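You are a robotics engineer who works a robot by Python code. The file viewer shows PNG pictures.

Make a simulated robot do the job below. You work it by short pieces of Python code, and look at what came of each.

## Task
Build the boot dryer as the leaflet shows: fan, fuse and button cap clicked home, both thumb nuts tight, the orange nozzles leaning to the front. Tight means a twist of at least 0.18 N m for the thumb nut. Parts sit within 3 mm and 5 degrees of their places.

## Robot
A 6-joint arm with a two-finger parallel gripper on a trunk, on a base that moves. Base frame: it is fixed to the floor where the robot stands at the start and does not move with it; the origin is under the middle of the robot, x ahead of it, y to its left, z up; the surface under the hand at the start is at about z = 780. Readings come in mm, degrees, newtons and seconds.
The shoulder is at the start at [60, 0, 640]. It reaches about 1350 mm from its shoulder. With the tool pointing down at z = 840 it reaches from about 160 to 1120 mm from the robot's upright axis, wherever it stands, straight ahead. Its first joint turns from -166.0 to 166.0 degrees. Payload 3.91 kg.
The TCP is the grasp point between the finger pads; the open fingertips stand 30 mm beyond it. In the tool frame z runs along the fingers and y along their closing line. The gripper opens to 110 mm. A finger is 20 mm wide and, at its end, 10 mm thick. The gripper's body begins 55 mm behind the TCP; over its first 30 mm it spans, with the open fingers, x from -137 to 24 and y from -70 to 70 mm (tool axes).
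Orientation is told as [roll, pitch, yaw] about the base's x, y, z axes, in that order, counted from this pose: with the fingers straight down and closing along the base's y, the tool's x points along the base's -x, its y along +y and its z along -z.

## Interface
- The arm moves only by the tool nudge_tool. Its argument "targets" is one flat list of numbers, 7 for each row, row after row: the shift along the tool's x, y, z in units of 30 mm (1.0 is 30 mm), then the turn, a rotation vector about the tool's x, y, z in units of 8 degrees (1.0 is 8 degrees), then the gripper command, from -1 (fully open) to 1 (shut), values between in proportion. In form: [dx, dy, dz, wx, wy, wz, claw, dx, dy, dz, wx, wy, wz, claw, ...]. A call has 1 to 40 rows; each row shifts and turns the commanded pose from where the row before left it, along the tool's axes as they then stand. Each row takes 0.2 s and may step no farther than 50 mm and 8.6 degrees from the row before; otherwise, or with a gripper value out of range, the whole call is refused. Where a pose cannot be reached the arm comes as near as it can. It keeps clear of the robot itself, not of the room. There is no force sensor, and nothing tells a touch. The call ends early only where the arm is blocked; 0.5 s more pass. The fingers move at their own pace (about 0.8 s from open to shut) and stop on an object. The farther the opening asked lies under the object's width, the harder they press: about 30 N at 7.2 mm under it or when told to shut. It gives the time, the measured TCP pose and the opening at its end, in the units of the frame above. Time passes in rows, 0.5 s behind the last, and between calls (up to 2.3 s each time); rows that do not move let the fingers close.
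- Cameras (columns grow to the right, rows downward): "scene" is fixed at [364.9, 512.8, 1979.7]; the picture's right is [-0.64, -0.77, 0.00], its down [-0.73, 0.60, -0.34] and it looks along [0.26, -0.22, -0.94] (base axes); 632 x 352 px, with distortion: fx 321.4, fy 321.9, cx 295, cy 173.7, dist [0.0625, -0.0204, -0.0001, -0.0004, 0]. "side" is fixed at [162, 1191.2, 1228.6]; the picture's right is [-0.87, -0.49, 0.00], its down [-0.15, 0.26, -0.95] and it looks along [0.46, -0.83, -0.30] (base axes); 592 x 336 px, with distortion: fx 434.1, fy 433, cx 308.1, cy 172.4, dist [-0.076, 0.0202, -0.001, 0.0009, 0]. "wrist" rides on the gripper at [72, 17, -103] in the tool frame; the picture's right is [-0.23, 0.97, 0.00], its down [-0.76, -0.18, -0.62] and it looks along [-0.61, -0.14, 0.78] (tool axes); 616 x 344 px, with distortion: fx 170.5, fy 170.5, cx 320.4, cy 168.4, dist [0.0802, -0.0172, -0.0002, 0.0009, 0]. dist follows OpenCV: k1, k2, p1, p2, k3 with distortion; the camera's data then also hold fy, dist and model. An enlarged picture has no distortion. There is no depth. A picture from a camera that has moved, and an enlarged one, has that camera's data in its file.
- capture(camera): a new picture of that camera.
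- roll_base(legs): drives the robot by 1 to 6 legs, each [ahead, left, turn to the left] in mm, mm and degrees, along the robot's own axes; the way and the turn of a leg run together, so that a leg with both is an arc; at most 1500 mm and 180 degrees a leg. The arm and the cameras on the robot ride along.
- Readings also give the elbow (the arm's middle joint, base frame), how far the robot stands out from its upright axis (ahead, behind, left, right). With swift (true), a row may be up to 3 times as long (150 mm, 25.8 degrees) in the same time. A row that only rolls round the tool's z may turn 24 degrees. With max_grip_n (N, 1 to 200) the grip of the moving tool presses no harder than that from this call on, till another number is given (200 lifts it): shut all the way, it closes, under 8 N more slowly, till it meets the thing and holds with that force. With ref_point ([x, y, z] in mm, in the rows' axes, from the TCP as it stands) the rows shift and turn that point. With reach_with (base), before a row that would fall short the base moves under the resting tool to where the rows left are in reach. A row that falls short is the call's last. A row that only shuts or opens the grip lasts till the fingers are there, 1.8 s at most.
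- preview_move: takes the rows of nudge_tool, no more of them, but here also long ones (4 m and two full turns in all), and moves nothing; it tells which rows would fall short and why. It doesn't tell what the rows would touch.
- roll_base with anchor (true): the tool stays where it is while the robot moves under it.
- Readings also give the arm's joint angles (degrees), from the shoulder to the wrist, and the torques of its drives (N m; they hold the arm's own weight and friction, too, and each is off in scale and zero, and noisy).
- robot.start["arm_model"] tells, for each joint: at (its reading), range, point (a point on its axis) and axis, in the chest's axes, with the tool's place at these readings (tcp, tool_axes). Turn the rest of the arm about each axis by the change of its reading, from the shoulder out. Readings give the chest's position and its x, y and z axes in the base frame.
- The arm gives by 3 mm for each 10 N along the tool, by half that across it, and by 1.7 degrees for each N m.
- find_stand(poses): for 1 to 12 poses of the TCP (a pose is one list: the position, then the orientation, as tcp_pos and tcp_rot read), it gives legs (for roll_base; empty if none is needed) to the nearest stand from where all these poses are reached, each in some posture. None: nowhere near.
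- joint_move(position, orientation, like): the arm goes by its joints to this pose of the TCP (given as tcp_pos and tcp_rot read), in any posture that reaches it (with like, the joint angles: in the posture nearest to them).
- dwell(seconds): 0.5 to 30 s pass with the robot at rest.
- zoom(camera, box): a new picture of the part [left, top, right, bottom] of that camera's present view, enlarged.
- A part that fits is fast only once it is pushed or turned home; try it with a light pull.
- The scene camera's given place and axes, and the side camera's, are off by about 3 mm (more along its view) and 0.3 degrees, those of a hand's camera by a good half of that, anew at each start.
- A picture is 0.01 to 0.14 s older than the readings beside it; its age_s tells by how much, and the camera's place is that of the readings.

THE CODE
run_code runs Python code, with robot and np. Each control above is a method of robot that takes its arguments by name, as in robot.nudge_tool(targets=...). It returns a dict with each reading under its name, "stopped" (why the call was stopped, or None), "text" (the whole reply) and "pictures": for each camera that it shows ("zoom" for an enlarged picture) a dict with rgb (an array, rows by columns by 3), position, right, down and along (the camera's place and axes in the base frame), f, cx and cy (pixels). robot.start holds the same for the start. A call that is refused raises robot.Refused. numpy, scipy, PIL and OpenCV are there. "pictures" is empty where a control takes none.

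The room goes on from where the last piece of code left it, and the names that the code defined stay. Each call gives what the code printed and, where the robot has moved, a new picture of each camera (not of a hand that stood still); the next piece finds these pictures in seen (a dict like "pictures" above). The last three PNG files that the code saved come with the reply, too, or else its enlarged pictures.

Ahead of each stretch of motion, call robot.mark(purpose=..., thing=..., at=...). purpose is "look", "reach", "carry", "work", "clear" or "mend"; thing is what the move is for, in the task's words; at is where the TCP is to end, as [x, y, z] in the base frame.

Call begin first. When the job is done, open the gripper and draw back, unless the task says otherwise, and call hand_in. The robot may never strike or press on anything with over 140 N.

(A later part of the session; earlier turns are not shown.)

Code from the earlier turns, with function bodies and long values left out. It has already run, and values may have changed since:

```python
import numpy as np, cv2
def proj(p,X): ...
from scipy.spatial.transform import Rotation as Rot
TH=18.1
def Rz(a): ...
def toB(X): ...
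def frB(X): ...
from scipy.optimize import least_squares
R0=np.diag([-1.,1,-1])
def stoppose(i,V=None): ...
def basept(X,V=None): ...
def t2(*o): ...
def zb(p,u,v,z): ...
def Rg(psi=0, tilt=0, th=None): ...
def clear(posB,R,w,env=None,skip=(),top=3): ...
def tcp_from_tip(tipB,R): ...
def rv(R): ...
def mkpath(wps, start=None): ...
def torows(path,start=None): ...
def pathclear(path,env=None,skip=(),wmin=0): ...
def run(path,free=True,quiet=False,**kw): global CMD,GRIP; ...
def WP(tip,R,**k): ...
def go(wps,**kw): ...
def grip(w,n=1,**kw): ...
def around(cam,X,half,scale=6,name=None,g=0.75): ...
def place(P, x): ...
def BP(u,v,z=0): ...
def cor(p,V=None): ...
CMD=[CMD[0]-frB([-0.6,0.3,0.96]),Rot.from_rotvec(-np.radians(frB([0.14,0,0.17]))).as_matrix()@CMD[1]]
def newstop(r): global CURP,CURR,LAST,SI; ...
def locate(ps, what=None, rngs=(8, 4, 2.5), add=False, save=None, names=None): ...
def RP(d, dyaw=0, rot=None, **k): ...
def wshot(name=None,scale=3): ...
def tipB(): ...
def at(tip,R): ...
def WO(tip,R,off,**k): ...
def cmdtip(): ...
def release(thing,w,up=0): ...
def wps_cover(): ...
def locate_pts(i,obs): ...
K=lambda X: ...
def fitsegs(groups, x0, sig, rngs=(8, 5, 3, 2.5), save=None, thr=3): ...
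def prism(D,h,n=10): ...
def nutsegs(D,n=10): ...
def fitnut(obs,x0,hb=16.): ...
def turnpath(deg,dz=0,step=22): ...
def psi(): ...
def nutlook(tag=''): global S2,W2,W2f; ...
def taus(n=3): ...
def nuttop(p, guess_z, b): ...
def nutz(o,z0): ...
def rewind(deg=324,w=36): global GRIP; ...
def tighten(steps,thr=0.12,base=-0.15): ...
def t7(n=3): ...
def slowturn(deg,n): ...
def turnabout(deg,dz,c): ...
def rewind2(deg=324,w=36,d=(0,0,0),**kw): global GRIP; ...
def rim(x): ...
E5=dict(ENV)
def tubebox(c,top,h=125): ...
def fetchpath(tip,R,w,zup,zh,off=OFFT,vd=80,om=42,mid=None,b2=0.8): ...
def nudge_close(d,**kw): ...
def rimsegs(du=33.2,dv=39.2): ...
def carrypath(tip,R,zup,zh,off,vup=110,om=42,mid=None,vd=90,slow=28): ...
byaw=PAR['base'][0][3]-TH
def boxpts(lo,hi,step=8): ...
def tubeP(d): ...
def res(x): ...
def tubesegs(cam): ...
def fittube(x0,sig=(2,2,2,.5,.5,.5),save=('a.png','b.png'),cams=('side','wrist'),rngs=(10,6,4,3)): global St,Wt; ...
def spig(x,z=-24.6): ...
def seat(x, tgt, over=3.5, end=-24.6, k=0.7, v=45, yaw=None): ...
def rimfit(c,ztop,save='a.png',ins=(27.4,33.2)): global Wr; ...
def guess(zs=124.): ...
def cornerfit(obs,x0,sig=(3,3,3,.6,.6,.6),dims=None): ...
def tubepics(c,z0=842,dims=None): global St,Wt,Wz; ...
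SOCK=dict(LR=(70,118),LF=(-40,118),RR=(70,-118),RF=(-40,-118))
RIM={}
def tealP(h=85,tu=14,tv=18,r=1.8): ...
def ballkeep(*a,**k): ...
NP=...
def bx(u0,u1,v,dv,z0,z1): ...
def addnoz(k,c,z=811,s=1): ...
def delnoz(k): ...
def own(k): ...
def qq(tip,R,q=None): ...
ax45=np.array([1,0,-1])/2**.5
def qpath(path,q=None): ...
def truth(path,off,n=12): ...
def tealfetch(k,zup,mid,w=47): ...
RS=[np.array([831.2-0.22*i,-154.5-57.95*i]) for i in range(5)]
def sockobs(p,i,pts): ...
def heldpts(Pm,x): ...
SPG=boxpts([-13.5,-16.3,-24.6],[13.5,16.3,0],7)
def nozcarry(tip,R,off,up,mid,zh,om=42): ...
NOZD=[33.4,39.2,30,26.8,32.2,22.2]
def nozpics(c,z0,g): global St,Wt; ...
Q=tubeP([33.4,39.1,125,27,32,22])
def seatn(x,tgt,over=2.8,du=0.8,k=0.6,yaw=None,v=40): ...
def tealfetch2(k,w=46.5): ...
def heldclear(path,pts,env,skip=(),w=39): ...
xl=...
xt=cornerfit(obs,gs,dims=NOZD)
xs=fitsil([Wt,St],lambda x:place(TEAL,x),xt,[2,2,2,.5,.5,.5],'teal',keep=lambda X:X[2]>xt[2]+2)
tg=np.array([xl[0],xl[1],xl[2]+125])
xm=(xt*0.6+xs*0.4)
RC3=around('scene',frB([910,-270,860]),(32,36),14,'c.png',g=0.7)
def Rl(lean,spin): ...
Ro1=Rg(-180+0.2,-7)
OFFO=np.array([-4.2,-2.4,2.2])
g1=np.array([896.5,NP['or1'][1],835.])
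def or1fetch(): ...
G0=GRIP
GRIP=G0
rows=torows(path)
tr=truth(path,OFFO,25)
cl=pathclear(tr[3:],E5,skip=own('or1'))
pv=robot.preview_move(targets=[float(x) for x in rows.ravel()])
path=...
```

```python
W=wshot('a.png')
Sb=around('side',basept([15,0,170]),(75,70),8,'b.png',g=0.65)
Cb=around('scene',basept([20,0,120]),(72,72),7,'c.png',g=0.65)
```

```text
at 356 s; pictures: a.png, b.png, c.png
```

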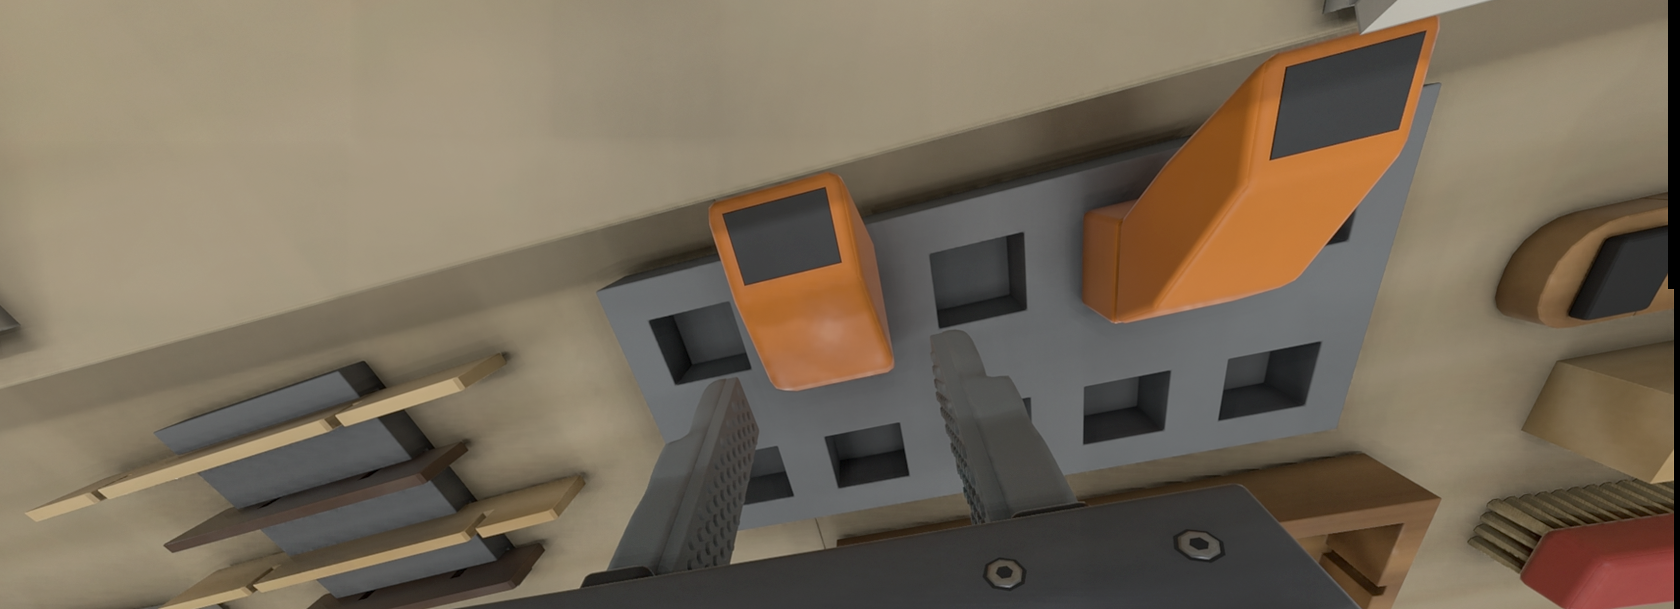

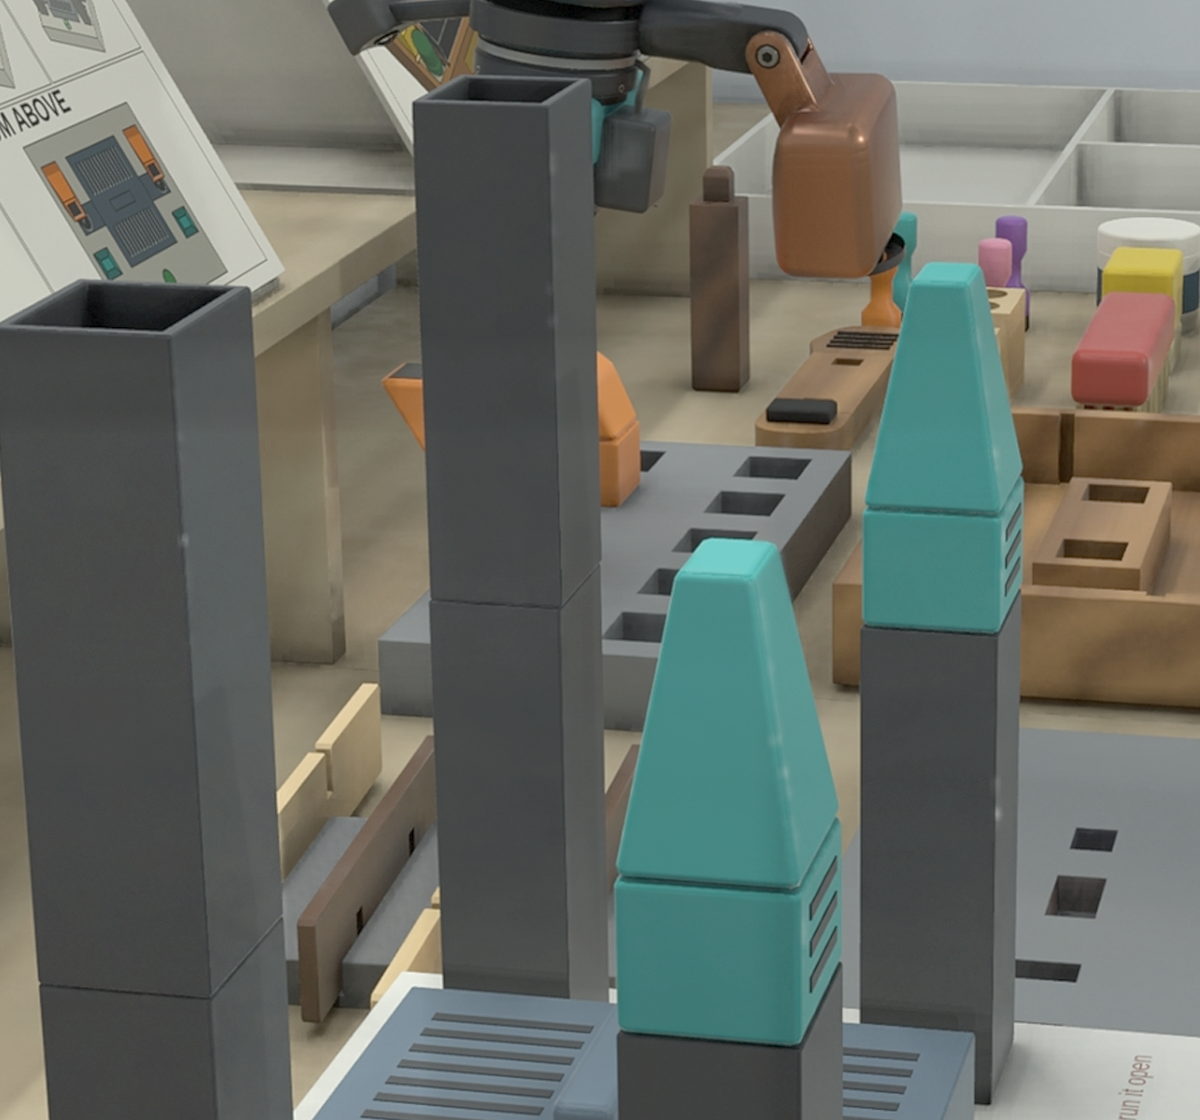

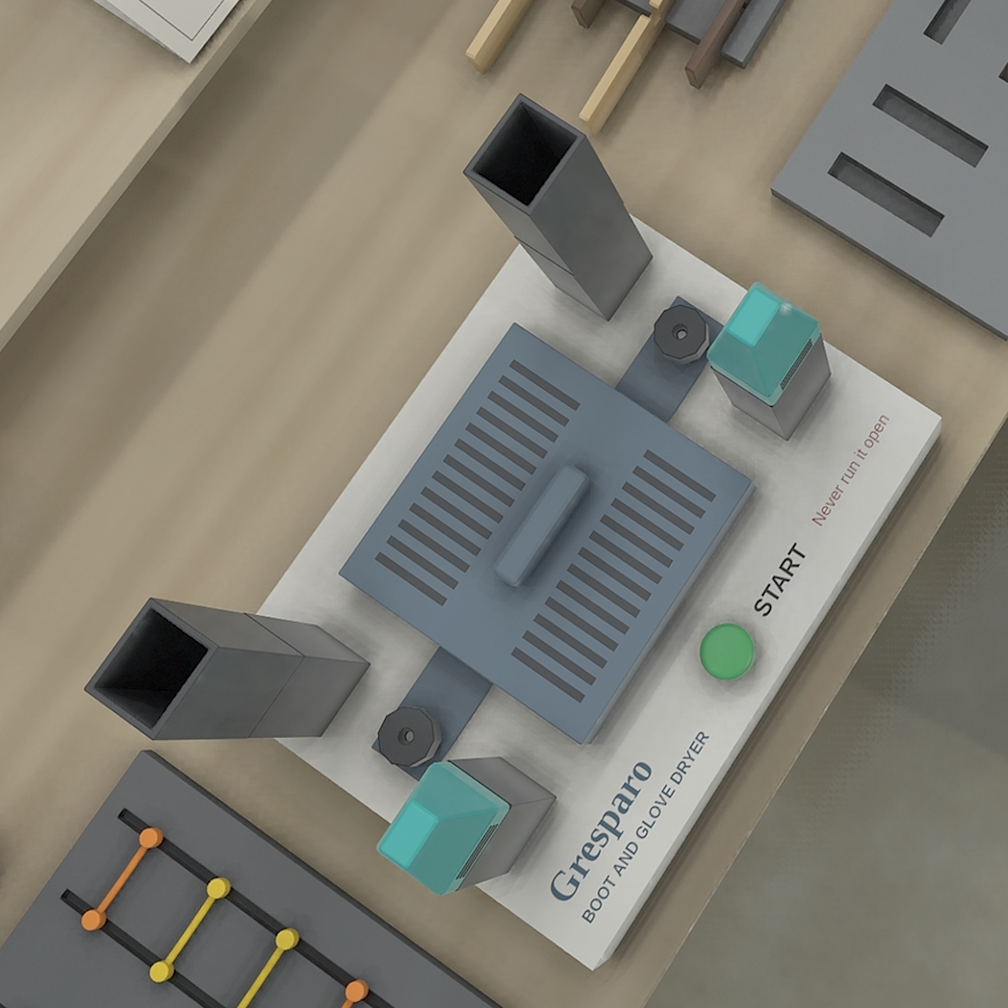

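```python
for k,a,b in [('LR2',[(84,687),(150,598),(217,648),(152,739)],[(-3,324),(81,279),(251,286),(169,336)]),('RR2',[(463,173),(520,93),(587,135),(530,214)],[(412,100),(459,74),(591,78),(547,108)])]:
    s=least_squares(lambda x:np.r_[(proj(cor(Cb),rim(x))-a).ravel(),(proj(cor(Sb),rim(x))-b).ravel()],[*BP(*SOCK[k[:2]],250),0,33,39])
    RIM[k]=s.x
    with np.printoptions(precision=2): print(k,s.x,np.abs(s.fun).mean().round(2),'vs socket',s.x[:3]-BP(*SOCK[k[:2]],250))
def rsock(p,c,pts):
    return [(p,(lambda V,X=frB([c[0]+a*14.3,c[1]+b*17.4,811]):X),uv,1.0) for (a,b),uv in zip([(1,1),(1,-1),(-1,-1),(-1,1)],pts) if uv is not None]
off=locate_pts(SI,rsock(W,NP['teal2'],[(930,254),(1024,233),(1027,310),(938,328)])+rsock(W,NP['teal1'],[(649,320),None,(750,370),(675,385)])+rsock(W,RS[1],[(825,436),(901,423),(909,476),(838,488)])+rsock(W,RS[3],[(1084,387),(1171,371),(1164,429),(1084,444)])+rsock(W,RS[4],[(1226,360),(1321,342),(1305,404),(1219,420)]))
tp,R=stoppose(SI);print('rot err',np.degrees(toB(rv(R@CMD[1].T))).round(2))
for k,a,b in [('or1',[(722,215),(826,187),(843,262),(746,286)],[(206,556),(253,495),(298,519),(254,579)]),('or2',[(1286,68),(1426,31),(1399,129),(1270,159)],[(428,265),(473,209),(517,233),(473,290)])]:
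    X=np.array([t2((W,*p),(RC3,*q))[0] for p,q in zip(a,b)]);print(k,X.round(1),X.mean(0).round(1))
print('shelf edge',[zb(W,*p,950.5).round(1) for p in [(10,383),(500,258),(1000,125)]],'leaflet corner',zb(W,1362,33,954).round(1))
```

```text
LR2 [ 760.33  511.94 1092.26   -0.85   32.62   38.22] 1.0 vs socket [-0.27  0.08  0.28]
RR2 [ 757.96  275.08 1092.11   -0.07   33.47   39.56] 1.0 vs socket [-0.91 -0.78  0.13]
seen tip [ 895.93 -215.48  880.1 ] minus cmd [-4.77 -5.38  2.3 ] res [-0.51  0.62 -1.17 -0.81 -0.76 -1.55  1.25 -0.4  -0.57  1.12  0.63 -1.8   0.54 -0.25  0.16  1.82 -1.61  0.22  0.43 -0.74  1.27  0.03  0.75  0.7
 -0.96 -0.05 -0.14  0.77 -0.08  0.31  2.8  -0.11 -0.44 -0.13 -0.55  0.63 -0.18  0.19]
rot err [-0.3 -0.1 -0.3]
or1 [[ 947.  -200.5  892.9]
 [ 947.  -224.7  892.6]
 [ 931.4 -224.7  893.2]
 [ 931.1 -201.1  893.6]] [ 939.1 -212.8  893.1]
or2 [[ 946.4 -316.6  893.7]
 [ 946.3 -341.1  892.8]
 [ 930.6 -340.3  893.7]
 [ 930.9 -316.6  893.4]] [ 938.5 -328.6  893.4]
shelf edge [array([ 951.6, -101.2,  950.5]), array([ 950.6, -184.8,  950.5]), array([ 950.4, -248.8,  950.5])] leaflet corner [ 949.9 -283.1  954. ]
at 356 s; pictures: none, as the robot has not moved
```

```python
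d0=np.array([0.5,2.9,0])
go([RP(d0+[0,0,-14],0.25,v=50,b=1),RP(d0+[0,0,-45],0.25,v=50)])
W=wshot('a.png')
Wn=around('wrist',frB([925,-212.5,875]),(55,70),7,'b.png',g=0.7)
print({k:proj(cor(Wn),frB([939.1+a*7.9,-212.7+b*12,893.2])).round().tolist() for k,(a,b) in dict(BL=(1,1),BR=(1,-1),FR=(-1,-1),FL=(-1,1)).items()})
```

```text
t 357.9 rows 7 stopped None | tipB [ 897.25 -211.72  835.89]  err(B) [-4.05 -4.34  3.07] rot err [-0.26 -0.19 -0.68] w 54.2
   q [0.5, 8.3, 0.0, 102.2, 2.2, 62.5, 160.7] tau [-0.52, -34.25, 0.49, -20.08, 0.36, 0.06, -0.02]
{'BL': [98.0, 285.0], 'BR': [457.0, 191.0], 'FR': [510.0, 442.0], 'FL': [183.0, 517.0]}
at 358 s; pictures: scene, wrist, side, a.png, b.png
```

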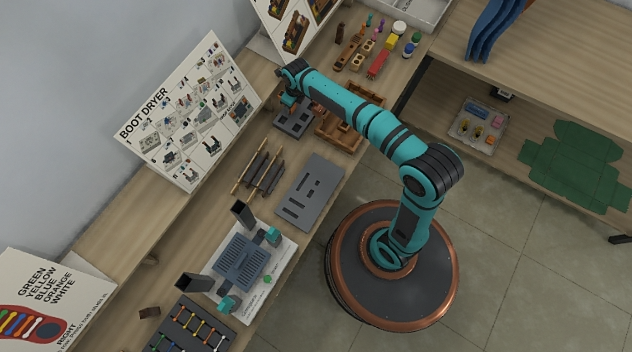

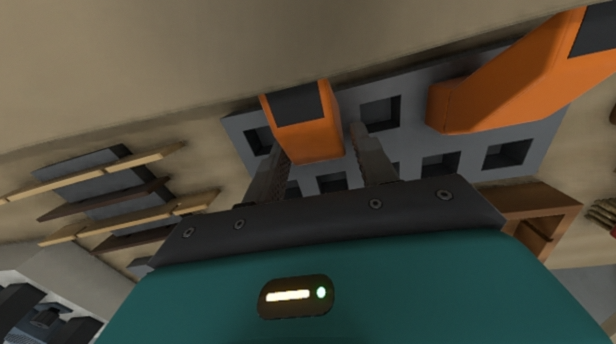

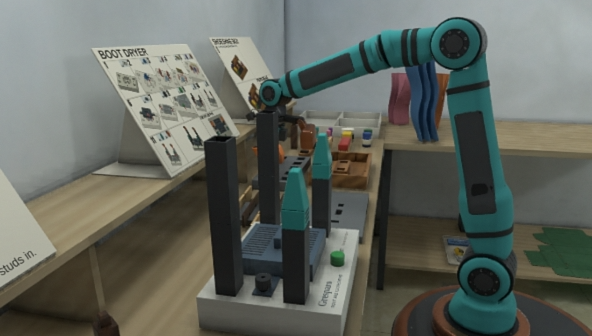

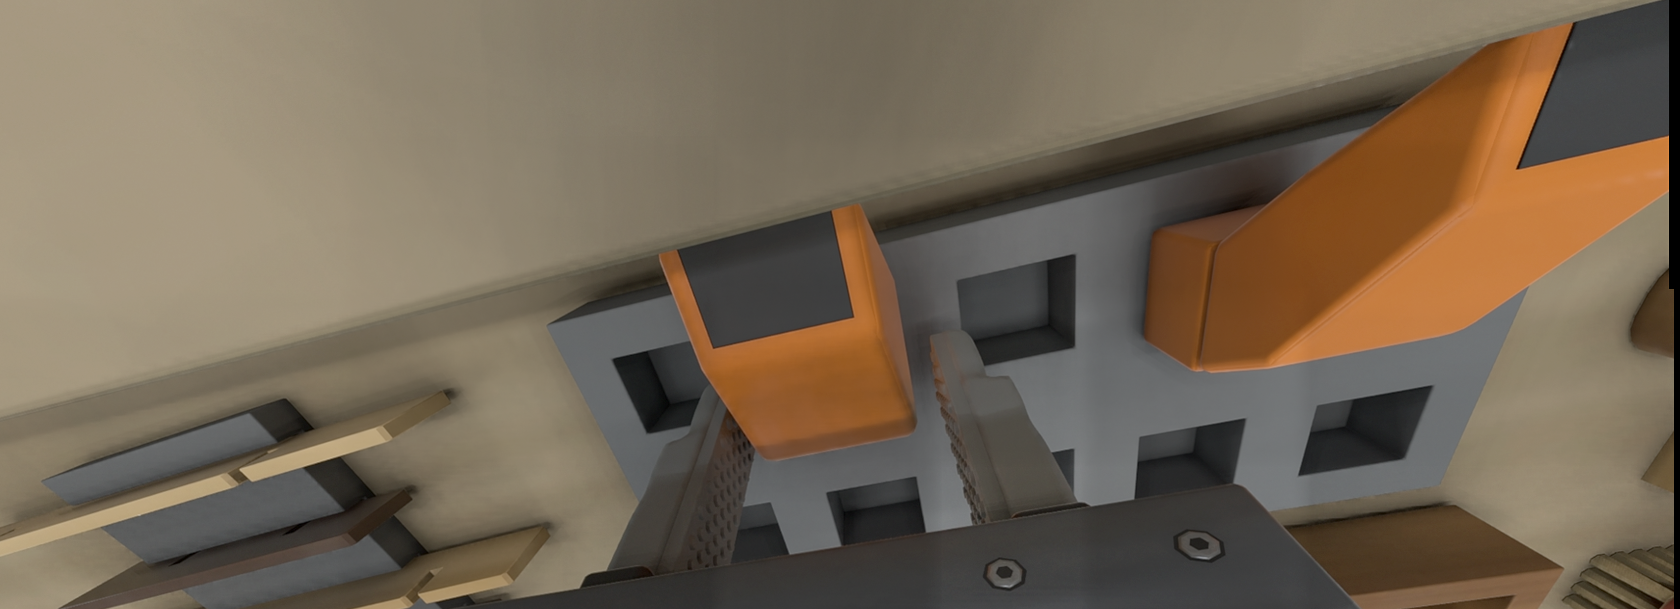

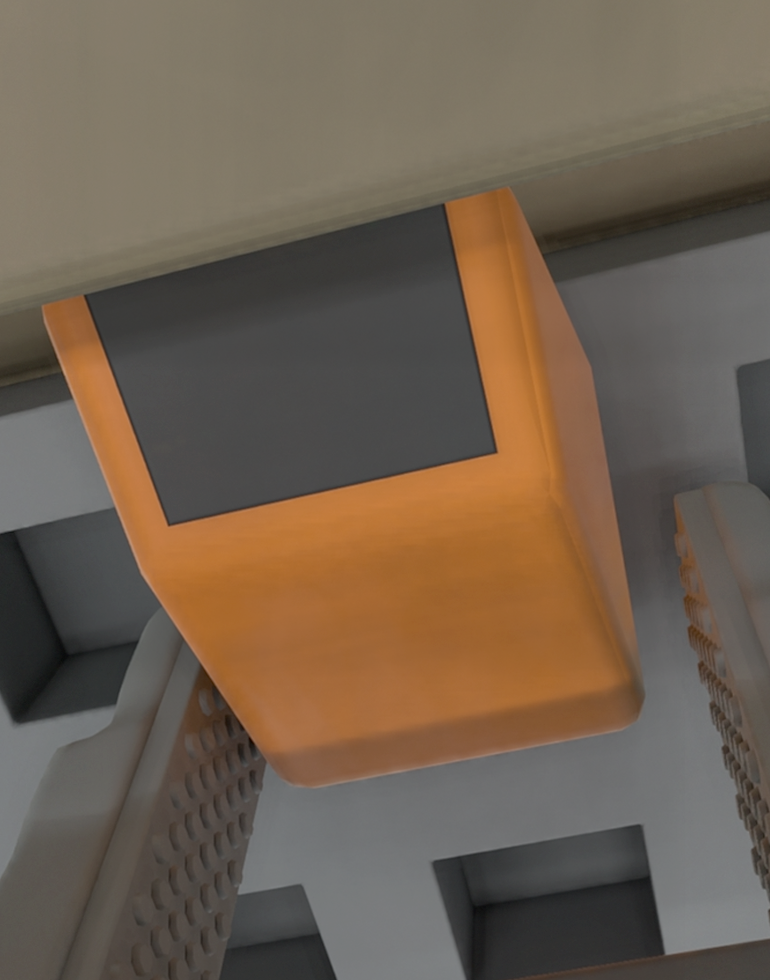

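```python
off=locate_pts(SI,rsock(W,NP['teal2'],[(957,281),(1076,254),(1075,347),None])+rsock(W,NP['teal1'],[(612,358),None,None,(647,433)])+rsock(W,RS[1],[(827,492),(917,477),None,None])+rsock(W,RS[3],[(1138,436),(1246,419),None,None])+rsock(W,RS[4],[(1316,405),(1433,385),(1406,459),(1298,475)]))
tp,R=stoppose(SI);print('rot err',np.degrees(toB(rv(R@CMD[1].T))).round(2),'hand yaw',np.degrees(np.arctan2(*toB(R[:,1])[[0,1]]*[1,-1])).round(2))
X=np.array([zb(Wn,*p,893.2) for p in [(168,525),(497,452)]]);print('window front corners',X.round(1),X.mean(0).round(1))
```

```text
seen tip [ 897.16 -212.72  835.63] minus cmd [-4.04 -5.52  2.83] res [ 0.25 -0.35 -1.44 -0.41 -0.76 -1.74  0.54  0.94  0.78 -0.54  0.23  0.85 -1.12 -0.11  2.35  1.5  -0.83 -0.36  1.91  1.1  -0.48  0.5  -1.57 -1.29
  1.2  -0.07]
rot err [-0.3 -0.2 -0.6] hand yaw -0.1
window front corners [[ 930.9 -200.5  893.2]
 [ 930.8 -224.6  893.2]] [ 930.8 -212.5  893.2]
at 358 s; pictures: none, as the robot has not moved
```

```python
tp,R=stoppose(SI);tipg=toB(tp+30*R[:,2])
xo=np.array([899.2,-212.55,811,-0.2,0,0]);relo=tipg-xo[:3];print('tip - shoulder',relo)
ORM=np.vstack([SPG,boxpts([-16.7,-19.6,0],[16.7,19.6,30],7),boxpts([-5,-19,48],[29,19,56],7),boxpts([29,-15,76],[52,15,82.5],6),boxpts([12,-17,62],[40,17,69],7)])
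ORH=heldpts(ORM,xo);shT=R.T@(frB(xo[:3])-tp);Rrel=R.T@Rz(TH+xo[3])
r=grip(0)
assert 35<r['width']<41
Wn=around('wrist',frB([925,-212.5,875]),(55,70),7,'b.png',g=0.7)
delnoz('or1')
t=cmdtip();Rq=Rg(byaw+0.6,-7)
OFFQ=np.array([1.0,-1.2,1.5])
tip=np.array([RIM['LR2'][0]-relo[0],RIM['LR2'][1],1092+relo[2]+24.6+7])
def orcarry(tip,Rq,lean,mids,zh,off):
    t=cmdtip()
    return mkpath([WP([t[0],t[1],t[2]+33],CMD[1],v=45,b=0.45),WP([t[0]-60,t[1],t[2]+62],CMD[1],v=130,b=1)]+mids+[WO([tip[0],tip[1],zh],Rq,off,v=220,b=0.8,om=42),WO(tip,Rq,off,v=50)])
path=orcarry(tip,Rq,7,[WP([805,110,1125],Rg(-80,-7),v=220,b=1,om=42)],tip[2]+16,OFFQ)
rows=torows(path);print(len(path),np.linalg.norm(rows[:,3:6],axis=1).max()*8)
print(heldclear(truth(path,[-4,-5.3,2.6],1)[:12],ORH,E5,skip=('rack',)),heldclear(path[12:-2],ORH,E5))
print(np.c_[np.array([toB(p+30*R[:,2]) for p,R,w in path]),qpath(path)].round(0))
pv=robot.preview_move(targets=[float(x) for x in rows.ravel()]);print(pv['text'][:300])
```

```text
tip - shoulder [-2.  -0.2 24.6]
t 358.9 rows 1 stopped None | tipB [ 896.19 -213.    835.89]  err(B) [-5.05 -5.64  3.08] rot err [-0.23 -0.08 -0.64] w 39.5
   q [0.5, 8.3, 0.0, 102.2, 2.2, 62.6, 160.7] tau [-0.35, -34.0, 0.31, -20.26, 0.34, 0.0, -0.15]
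33 8.382898810434426
[(4.9, 'held', 'bench'), (8.7, 'held', 'shelf'), (8.9, 'held', 'leg1'), (16.9, 'cam', 'shelf')] [(-2.4, 'held', 'RR2'), (18.2, 'held', 'LR2'), (47.9, 'fingers', 'RR2'), (65.3, 'fingers', 'LR2')]
[[ 901. -207.  835.    0.    9.    0.  102.    3.   63.  160.]
 [ 901. -207.  843.    0.    9.    0.  101.    3.   63.  160.]
 [ 901. -207.  851.    0.    9.    0.  100.    3.   64.  160.]
 [ 901. -207.  860.    0.    8.    0.  100.    3.   65.  160.]
 [ 901. -207.  865.    0.    8.    0.   99.    3.   66.  161.]
 [ 891. -207.  871.    0.    7.    0.  100.    3.   66.  160.]
 [ 868. -207.  882.    1.    5.    0.  102.    3.   67.  160.]
 [ 847. -206.  893.    2.    3.    0.  103.    3.   68.  159.]
 [ 840. -194.  904.    1.    2.    0.  103.    3.   69.  156.]
 [ 837. -170.  921.   -1.    1.    0.  102.    4.   71.  150.]
 [ 835. -143.  941.   -3.   -0.    0.  101.    4.   73.  144.]
 [ 832. -116.  960.   -5.   -1.    0.  100.    5.   76.  137.]
 [ 829.  -90.  980.   -7.   -2.    0.   99.    5.   78.  131.]
 [ 826.  -63.  999.  -10.   -2.    0.   97.    6.   81.  125.]
 [ 823.  -36. 1018.  -12.   -2.    0.   95.    6.   83.  120.]
 [ 819.   -9. 1038.  -14.   -2.    0.   94.    6.   86.  114.]
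 [ 816.   17. 1057.  -17.   -2.    0.   91.    7.   89.  108.]
 [ 813.   44. 1076.  -20.   -2.    0.   89.    7.   92.  103.]
 [ 810.   70. 1096.  -22.   -1.    0.   86.    7.   94.   97.]
 [ 806.   98. 1114.  -25.   -1.    0.   84.    7.   97.   92.]
 [ 802.  132. 1126.  -28.   -0.    0.   82.    7.   99.   87.]
 [ 798.  173. 1131.  -32.    1.    0.   80.    7.  100.   83.]
 [ 793.  216. 1135.  -37.    2.    0.   78.    7.  101.   79.]
 [ 788.  258. 1139.  -40.    4.    0.   76.    7.  102.   75.]
 [ 784.  300. 1143.  -44.    6.    0.   73.    7.  104.   70.]
 [ 779.  342. 1147.  -48.    8.    0.   70.    7.  105.   65.]
 [ 775.  384. 1151.  -51.   10.    0.   67.    6.  107.   61.]
 [ 770.  426. 1155.  -55.   13.    0.   62.    6.  108.   56.]
 [ 766.  468. 1159.  -58.   16.    0.   58.    6.  111.   50.]
 [ 763.  500. 1161.  -60.   19.    0.   53.    5.  112.   46.]
 [ 761.  513. 1161.  -61.   20.    0.   52.    5.  113.   45.]
 [ 761.  513. 1152.  -61.   20.    0.   54.    5.  112.   44.]
 [ 761.  513. 1147.  -61.   19.    0.   54.    5.  111.   44.]]
every row is in reach
at 359 s; pictures: scene, wrist, side, b.png
```

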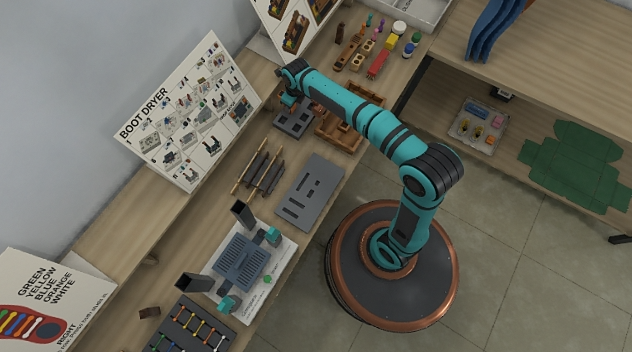

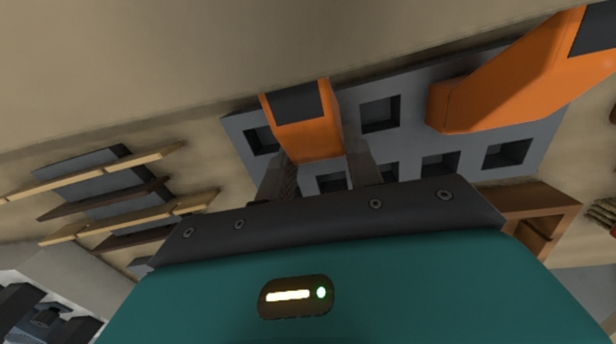

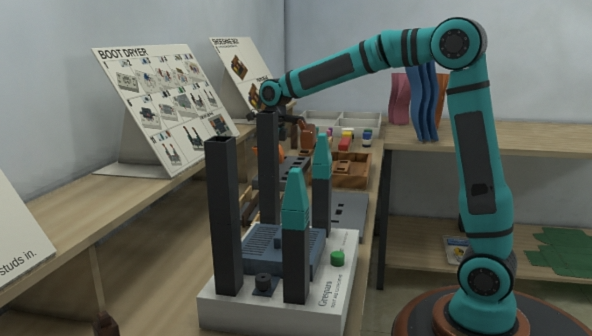

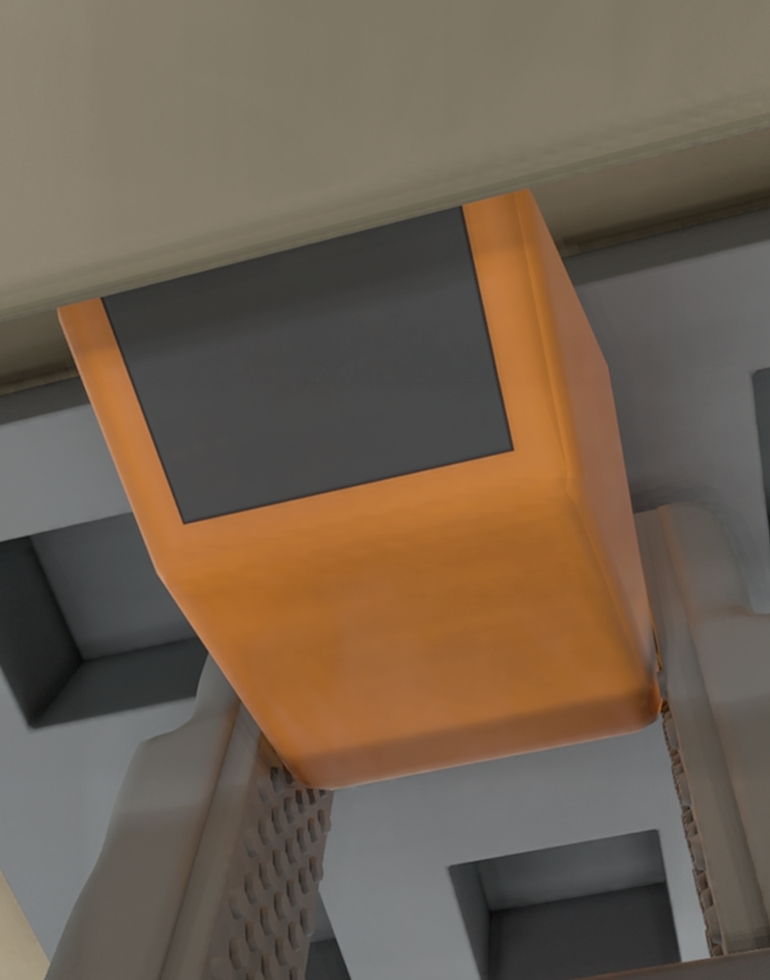

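```python
path=orcarry(tip,Rq,7,[WP([815,150,1163],Rg(-75,-7),v=220,b=1,om=42)],tip[2]+16,OFFQ)
rows=torows(path);print(len(path),np.linalg.norm(rows[:,3:6],axis=1).max()*8)
cl=heldclear(path[7:-2],ORH,E5);print(cl)
qp=qpath(path);print('j5 max',qp[:,5].max(),'j7',qp[:,6].min(),qp[:,6].max())
pv=robot.preview_move(targets=[float(x) for x in rows.ravel()]);print(pv['text'][:300])
if cl[0][0]>15 and 'every row' in pv['text']:
    robot.mark(purpose='carry',thing='orange nozzle',at=at([tip[0],tip[1],1092+relo[2]],Rq))
    r=run(path)
```

```text
33 8.382898810434417
[(19.6, 'held', 'LR2'), (21.7, 'held', 'RR2'), (32.9, 'held', 'rack'), (48.9, 'held', 'shelf')]
j5 max 113.08917718040885 j7 44.37557386231643 160.51340656156202
every row is in reach
t 366.5 rows 33 stopped None | tipB [ 761.88  510.5  1147.49]  err(B) [ 0.57 -2.62  0.75] rot err [-0.07  0.12 -0.35] w 39.5
   q [-60.8, 18.8, 0.0, 54.8, 5.1, 111.3, 44.7] tau [0.12, -44.15, 0.35, -19.44, 0.54, 0.37, -0.14]
at 367 s; pictures: scene, wrist, side
```

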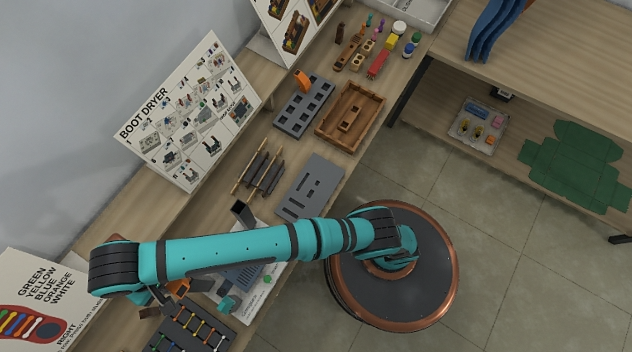

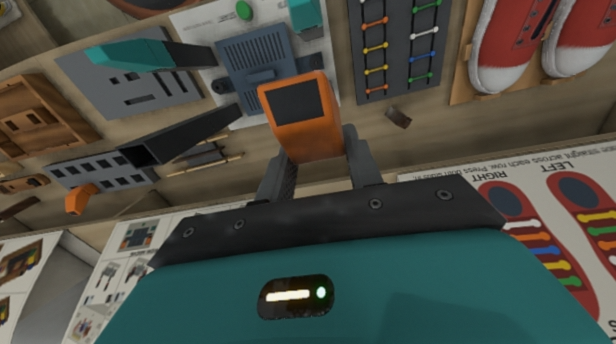

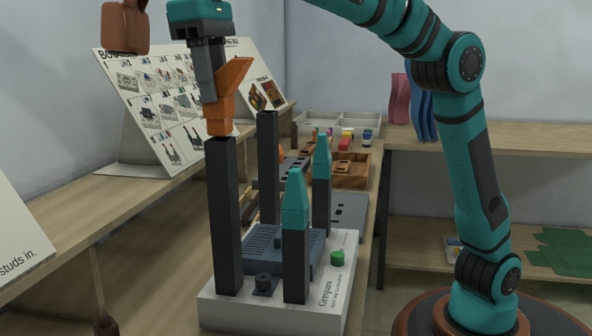

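```python
def orguess():
    tp,R=stoppose(SI);M=Rz(-TH)@R@Rrel@Rz(180)
    yaw=np.degrees(np.arctan2(M[1,0],M[0,0]));tl=np.degrees(rv(Rz(-yaw)@M))
    return np.array([*toB(tp+R@shT),yaw,tl[0],tl[1]])
gs=orguess();print(gs.round(2))
W=wshot('c.png');locate(W)
gs=orguess();print(gs.round(2))
Wt=around('wrist',frB([RIM['LR2'][0]-10,RIM['LR2'][1],1092+15]),(48,52),9,'a.png',g=0.6)
St=around('side',frB([RIM['LR2'][0]-12,RIM['LR2'][1],1092+50]),(40,50),10,'b.png',g=0.6)
P=tubeP(NOZD);xl=[*RIM['LR2'][:2],967.1,byaw,0,0]
for p,nm in [(Wt,'Wt'),(St,'St')]:
    print(nm,{k:tuple(proj(cor(p),place(P[k][None],gs))[0].round().astype(int).tolist()) for k in ['sBL','sFL','sFR','pBL','pFL','pFR','tBL','tFL','tFR']})
    print(' low',{k:tuple(proj(cor(p),place(Q[k][None],xl))[0].round().astype(int).tolist()) for k in ['tBL','tFL','tFR','tBR']})
```

```text
[ 759.9  510.2 1122.9   -0.3   -0.3   -0. ]
stop139 [ 0.17  0.53  0.58  0.02 -0.02 -0.  ] +- [0.51 0.44 0.42 0.07 0.08 0.08] n 50 med 0.06
  seen tip [ 762.22  510.96 1148.07]  minus cmd [ 0.85 -2.17  1.34] [-0.05  0.09 -0.35]
[ 760.2  510.7 1123.4   -0.3   -0.3   -0.1]
Wt {'sBL': (636, 700), 'sFL': (584, 404), 'sFR': (223, 487), 'pBL': (589, 614), 'pFL': (549, 398), 'pFR': (286, 459), 'tBL': (662, 818), 'tFL': (604, 480), 'tFR': (175, 576)}
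 low {'tBL': (626, 608), 'tFL': (582, 346), 'tFR': (271, 418), 'tBR': (340, 667)}
St {'sBL': (162, 648), 'sFL': (391, 656), 'sFR': (492, 606), 'pBL': (207, 801), 'pFL': (388, 809), 'pFR': (470, 760), 'tBL': (145, 429), 'tFL': (378, 435), 'tFR': (481, 397)}
 low {'tBL': (174, 871), 'tFL': (400, 882), 'tFR': (499, 820), 'tBR': (285, 811)}
at 367 s; pictures: c.png, a.png, b.png
```

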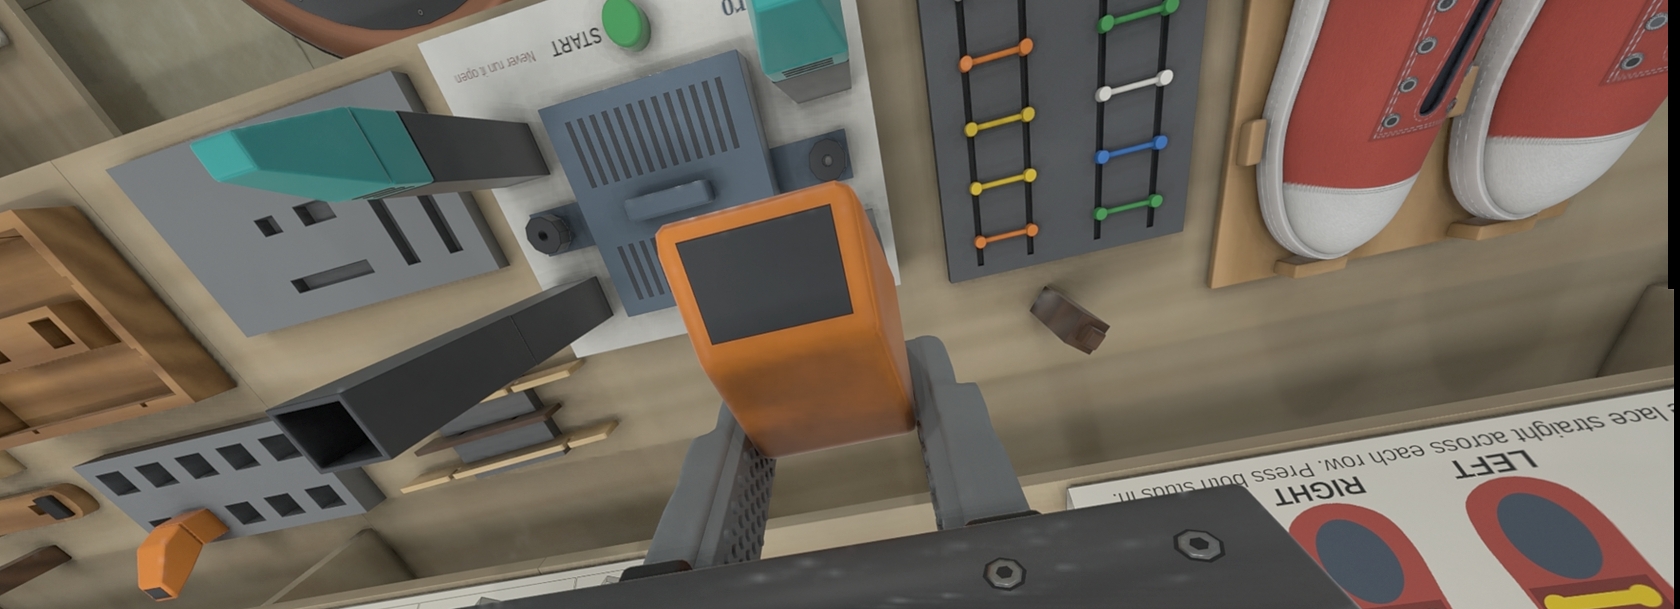

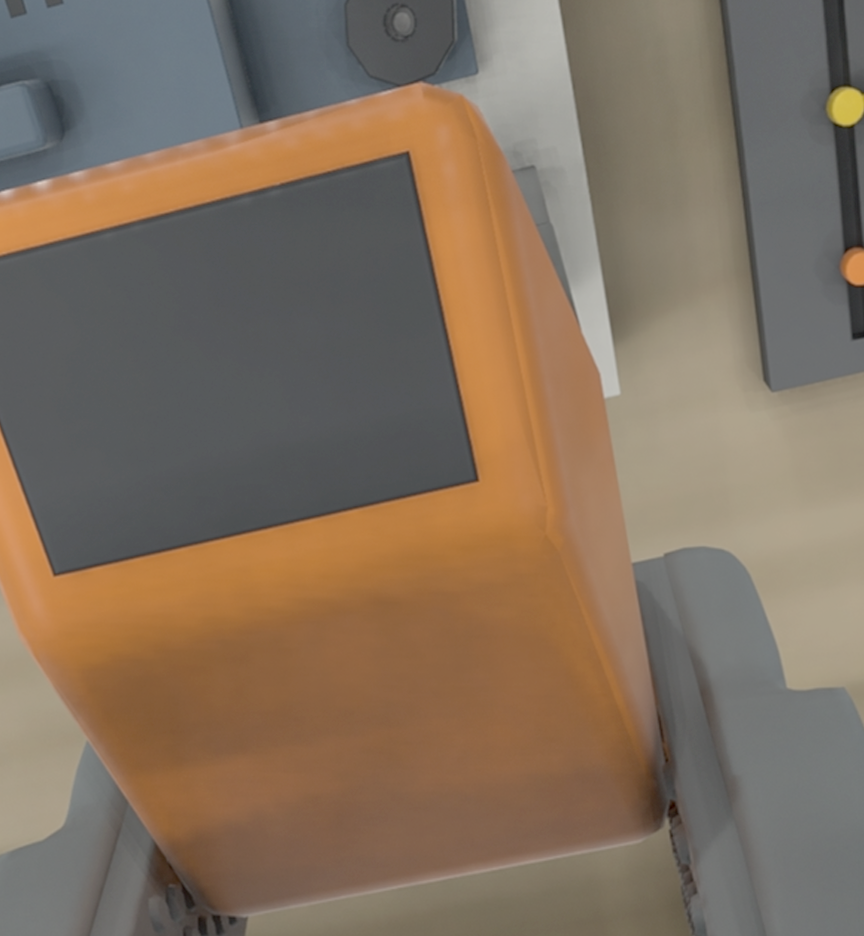

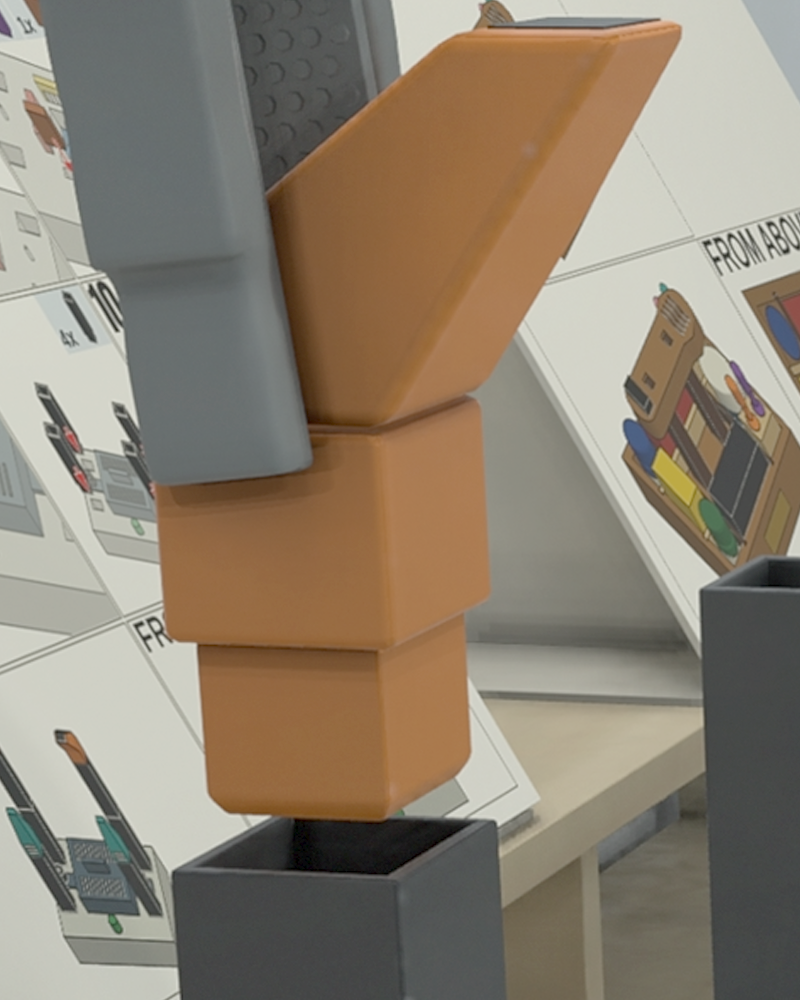

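```python
Ct=around('scene',frB([745,512,1130]),(26,22),18,'a.png',g=0.7)
WIN={'wFR':[-47.7,-12,82.3],'wFL':[-47.7,12,82.3],'wBL':[-31.9,12,82.3],'wBR':[-31.9,-12,82.3]}
def orfit(obs,x0,sig=(3,3,3,.4,.4,.6)):
    P=dict(tubeP(NOZD));P.update({k:np.array(v,float) for k,v in WIN.items()});x0=np.array(x0,float)
    def res(x):
        r=[(x-x0)/np.array(sig)]
        for p,k,uv in obs:
            pc=cor(p);X=place(P[k][None],x);r.append((proj(pc,X)[0]-uv)*np.linalg.norm(X[0]-pc['position'])/pc['f']/0.3)
        return np.concatenate(r)
    s=least_squares(res,x0,loss='soft_l1')
    with np.printoptions(precision=2): print(s.x,'res mm',s.fun[6:]*0.3)
    return s.x
xl=cornerfit([(St,'tBL',(172,870)),(St,'tFL',(398,881)),(St,'tFR',(497,820))],[*RIM['LR2'][:2],967.1,byaw,0,0],sig=(1,.2,.4,.3,.01,.01))
so=[(St,'sBL',(166,640)),(St,'sFL',(389,651)),(St,'sFR',(491,600)),(St,'pBL',(208,800)),(St,'pFL',(388,808)),(St,'pFR',(471,762)),(St,'tFL',(379,433)),(St,'tFR',(480,396))]
wo=[(W,'wFR',(676,243)),(W,'wFL',(831,204)),(W,'wBL',(853,313)),(W,'wBR',(711,345))]
xa=orfit(so+wo,gs);xb=orfit(wo,gs,sig=(3,3,3,.3,.3,.3))
tg=np.array([xl[0],xl[1],xl[2]+125]);print('spigot end',spig(xa),spig(xb),'rim',tg)
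print('lower tube FL corner seen',zb(Wt,534,166,842).round(1),zb(Wt,552,224,967).round(1),'expected',(BP(70-16.7,118+19.6)).round(1))
```

```text
[760.6  511.94 967.15  -0.45  -0.     0.  ] res mm [ 0.14  0.03 -0.05 -0.01 -0.06 -0.  ]
[ 759.97  510.93 1123.84   -0.3    -0.16   -0.24] res mm [-0.5   0.63  0.44  0.4   0.27  0.61 -0.22 -0.29 -0.02 -0.18 -0.12 -0.47  0.11 -0.07  0.4  -0.12 -0.09  0.16 -0.07  0.07  0.11  0.    0.2  -0.07]
[ 759.7   510.69 1123.85   -0.35   -0.32   -0.09] res mm [-0.16  0.11 -0.07  0.01  0.1  -0.03  0.15 -0.09]
spigot end [ 760.1  510.9 1099.2] [ 759.7  510.5 1099.2] rim [ 760.6  511.9 1092.2]
lower tube FL corner seen [744.4 531.3 842. ] [744.4 531.9 967. ] expected [744.  531.6 842. ]
at 367 s; pictures: a.png
```

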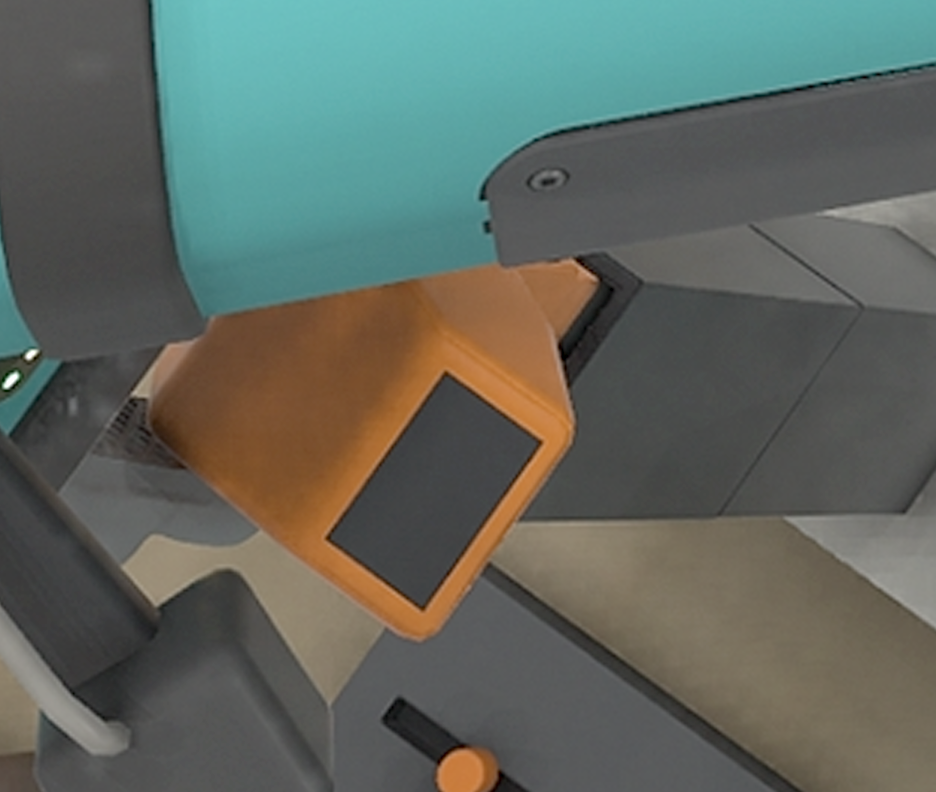

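```python
co=[(Ct,'wBR',(447,371)),(Ct,'wFR',(543,442)),(Ct,'wFL',(424,610)),(Ct,'wBL',(326,537)),(Ct,'pFR',(599,281))]
xc_=orfit(so+co,gs);xd=orfit(so+co+wo,gs)
xl=cornerfit([(St,'tBL',(172,870)),(St,'tFL',(398,881)),(St,'tFR',(497,820)),(Ct,'tFR',(641,283))],[*RIM['LR2'][:2],967.1,byaw,0,0],sig=(1,.5,.4,.3,.01,.01))
tg=np.array([xl[0],xl[1],xl[2]+125]);print('spigot end',spig(xc_),spig(xd),'rim',tg)
if np.abs(spig(xc_)-spig(xa))[:2].max()<0.9:
    seatn(xd,tg+[0.1,0,0.0],over=4,du=0.0,yaw=xl[3])
    St=around('side',frB([RIM['LR2'][0]-12,RIM['LR2'][1],1092+30]),(40,50),10,'b.png',g=0.6)
```

```text
[ 760.11  510.48 1123.77   -0.38   -0.34   -0.34] res mm [-0.45  0.63  0.45  0.47  0.31  0.57 -0.18 -0.32 -0.02 -0.16 -0.09 -0.54  0.14  0.05  0.46 -0.13 -0.07 -0.18  0.05 -0.21 -0.14  0.03 -0.03  0.16
 -0.12  0.03]
[ 760.11  510.47 1123.77   -0.43   -0.35   -0.35] res mm [-0.46  0.63  0.43  0.49  0.32  0.57 -0.19 -0.32 -0.04 -0.15 -0.08 -0.53  0.12  0.06  0.47 -0.13 -0.08 -0.12  0.04 -0.14 -0.16  0.09 -0.05  0.21
 -0.11  0.03 -0.15  0.11 -0.14  0.08 -0.01 -0.01  0.1  -0.12]
[760.65 511.8  967.12  -0.45   0.     0.  ] res mm [ 0.16  0.03 -0.04 -0.01 -0.05  0.   -0.05  0.02]
spigot end [ 760.3  510.3 1099.2] [ 760.3  510.3 1099.2] rim [ 760.6  511.8 1092.1]
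shift [0.66 1.3 ] rot [0.21 0.21 0.  ] dyaw -0.01 gap 7.0 depth 31.6
t 368.8 rows 9 stopped None | tipB [ 762.89  511.47 1116.07]  err(B) [ 0.71 -3.01  5.01] rot err [ 0.02 -0.28 -0.44] w 39.5
   q [-60.8, 17.5, 0.0, 60.3, 5.1, 106.9, 44.3] tau [0.03, -38.53, 0.29, -16.98, 0.54, 0.12, -0.19]
at 369 s; pictures: scene, wrist, side, b.png
```

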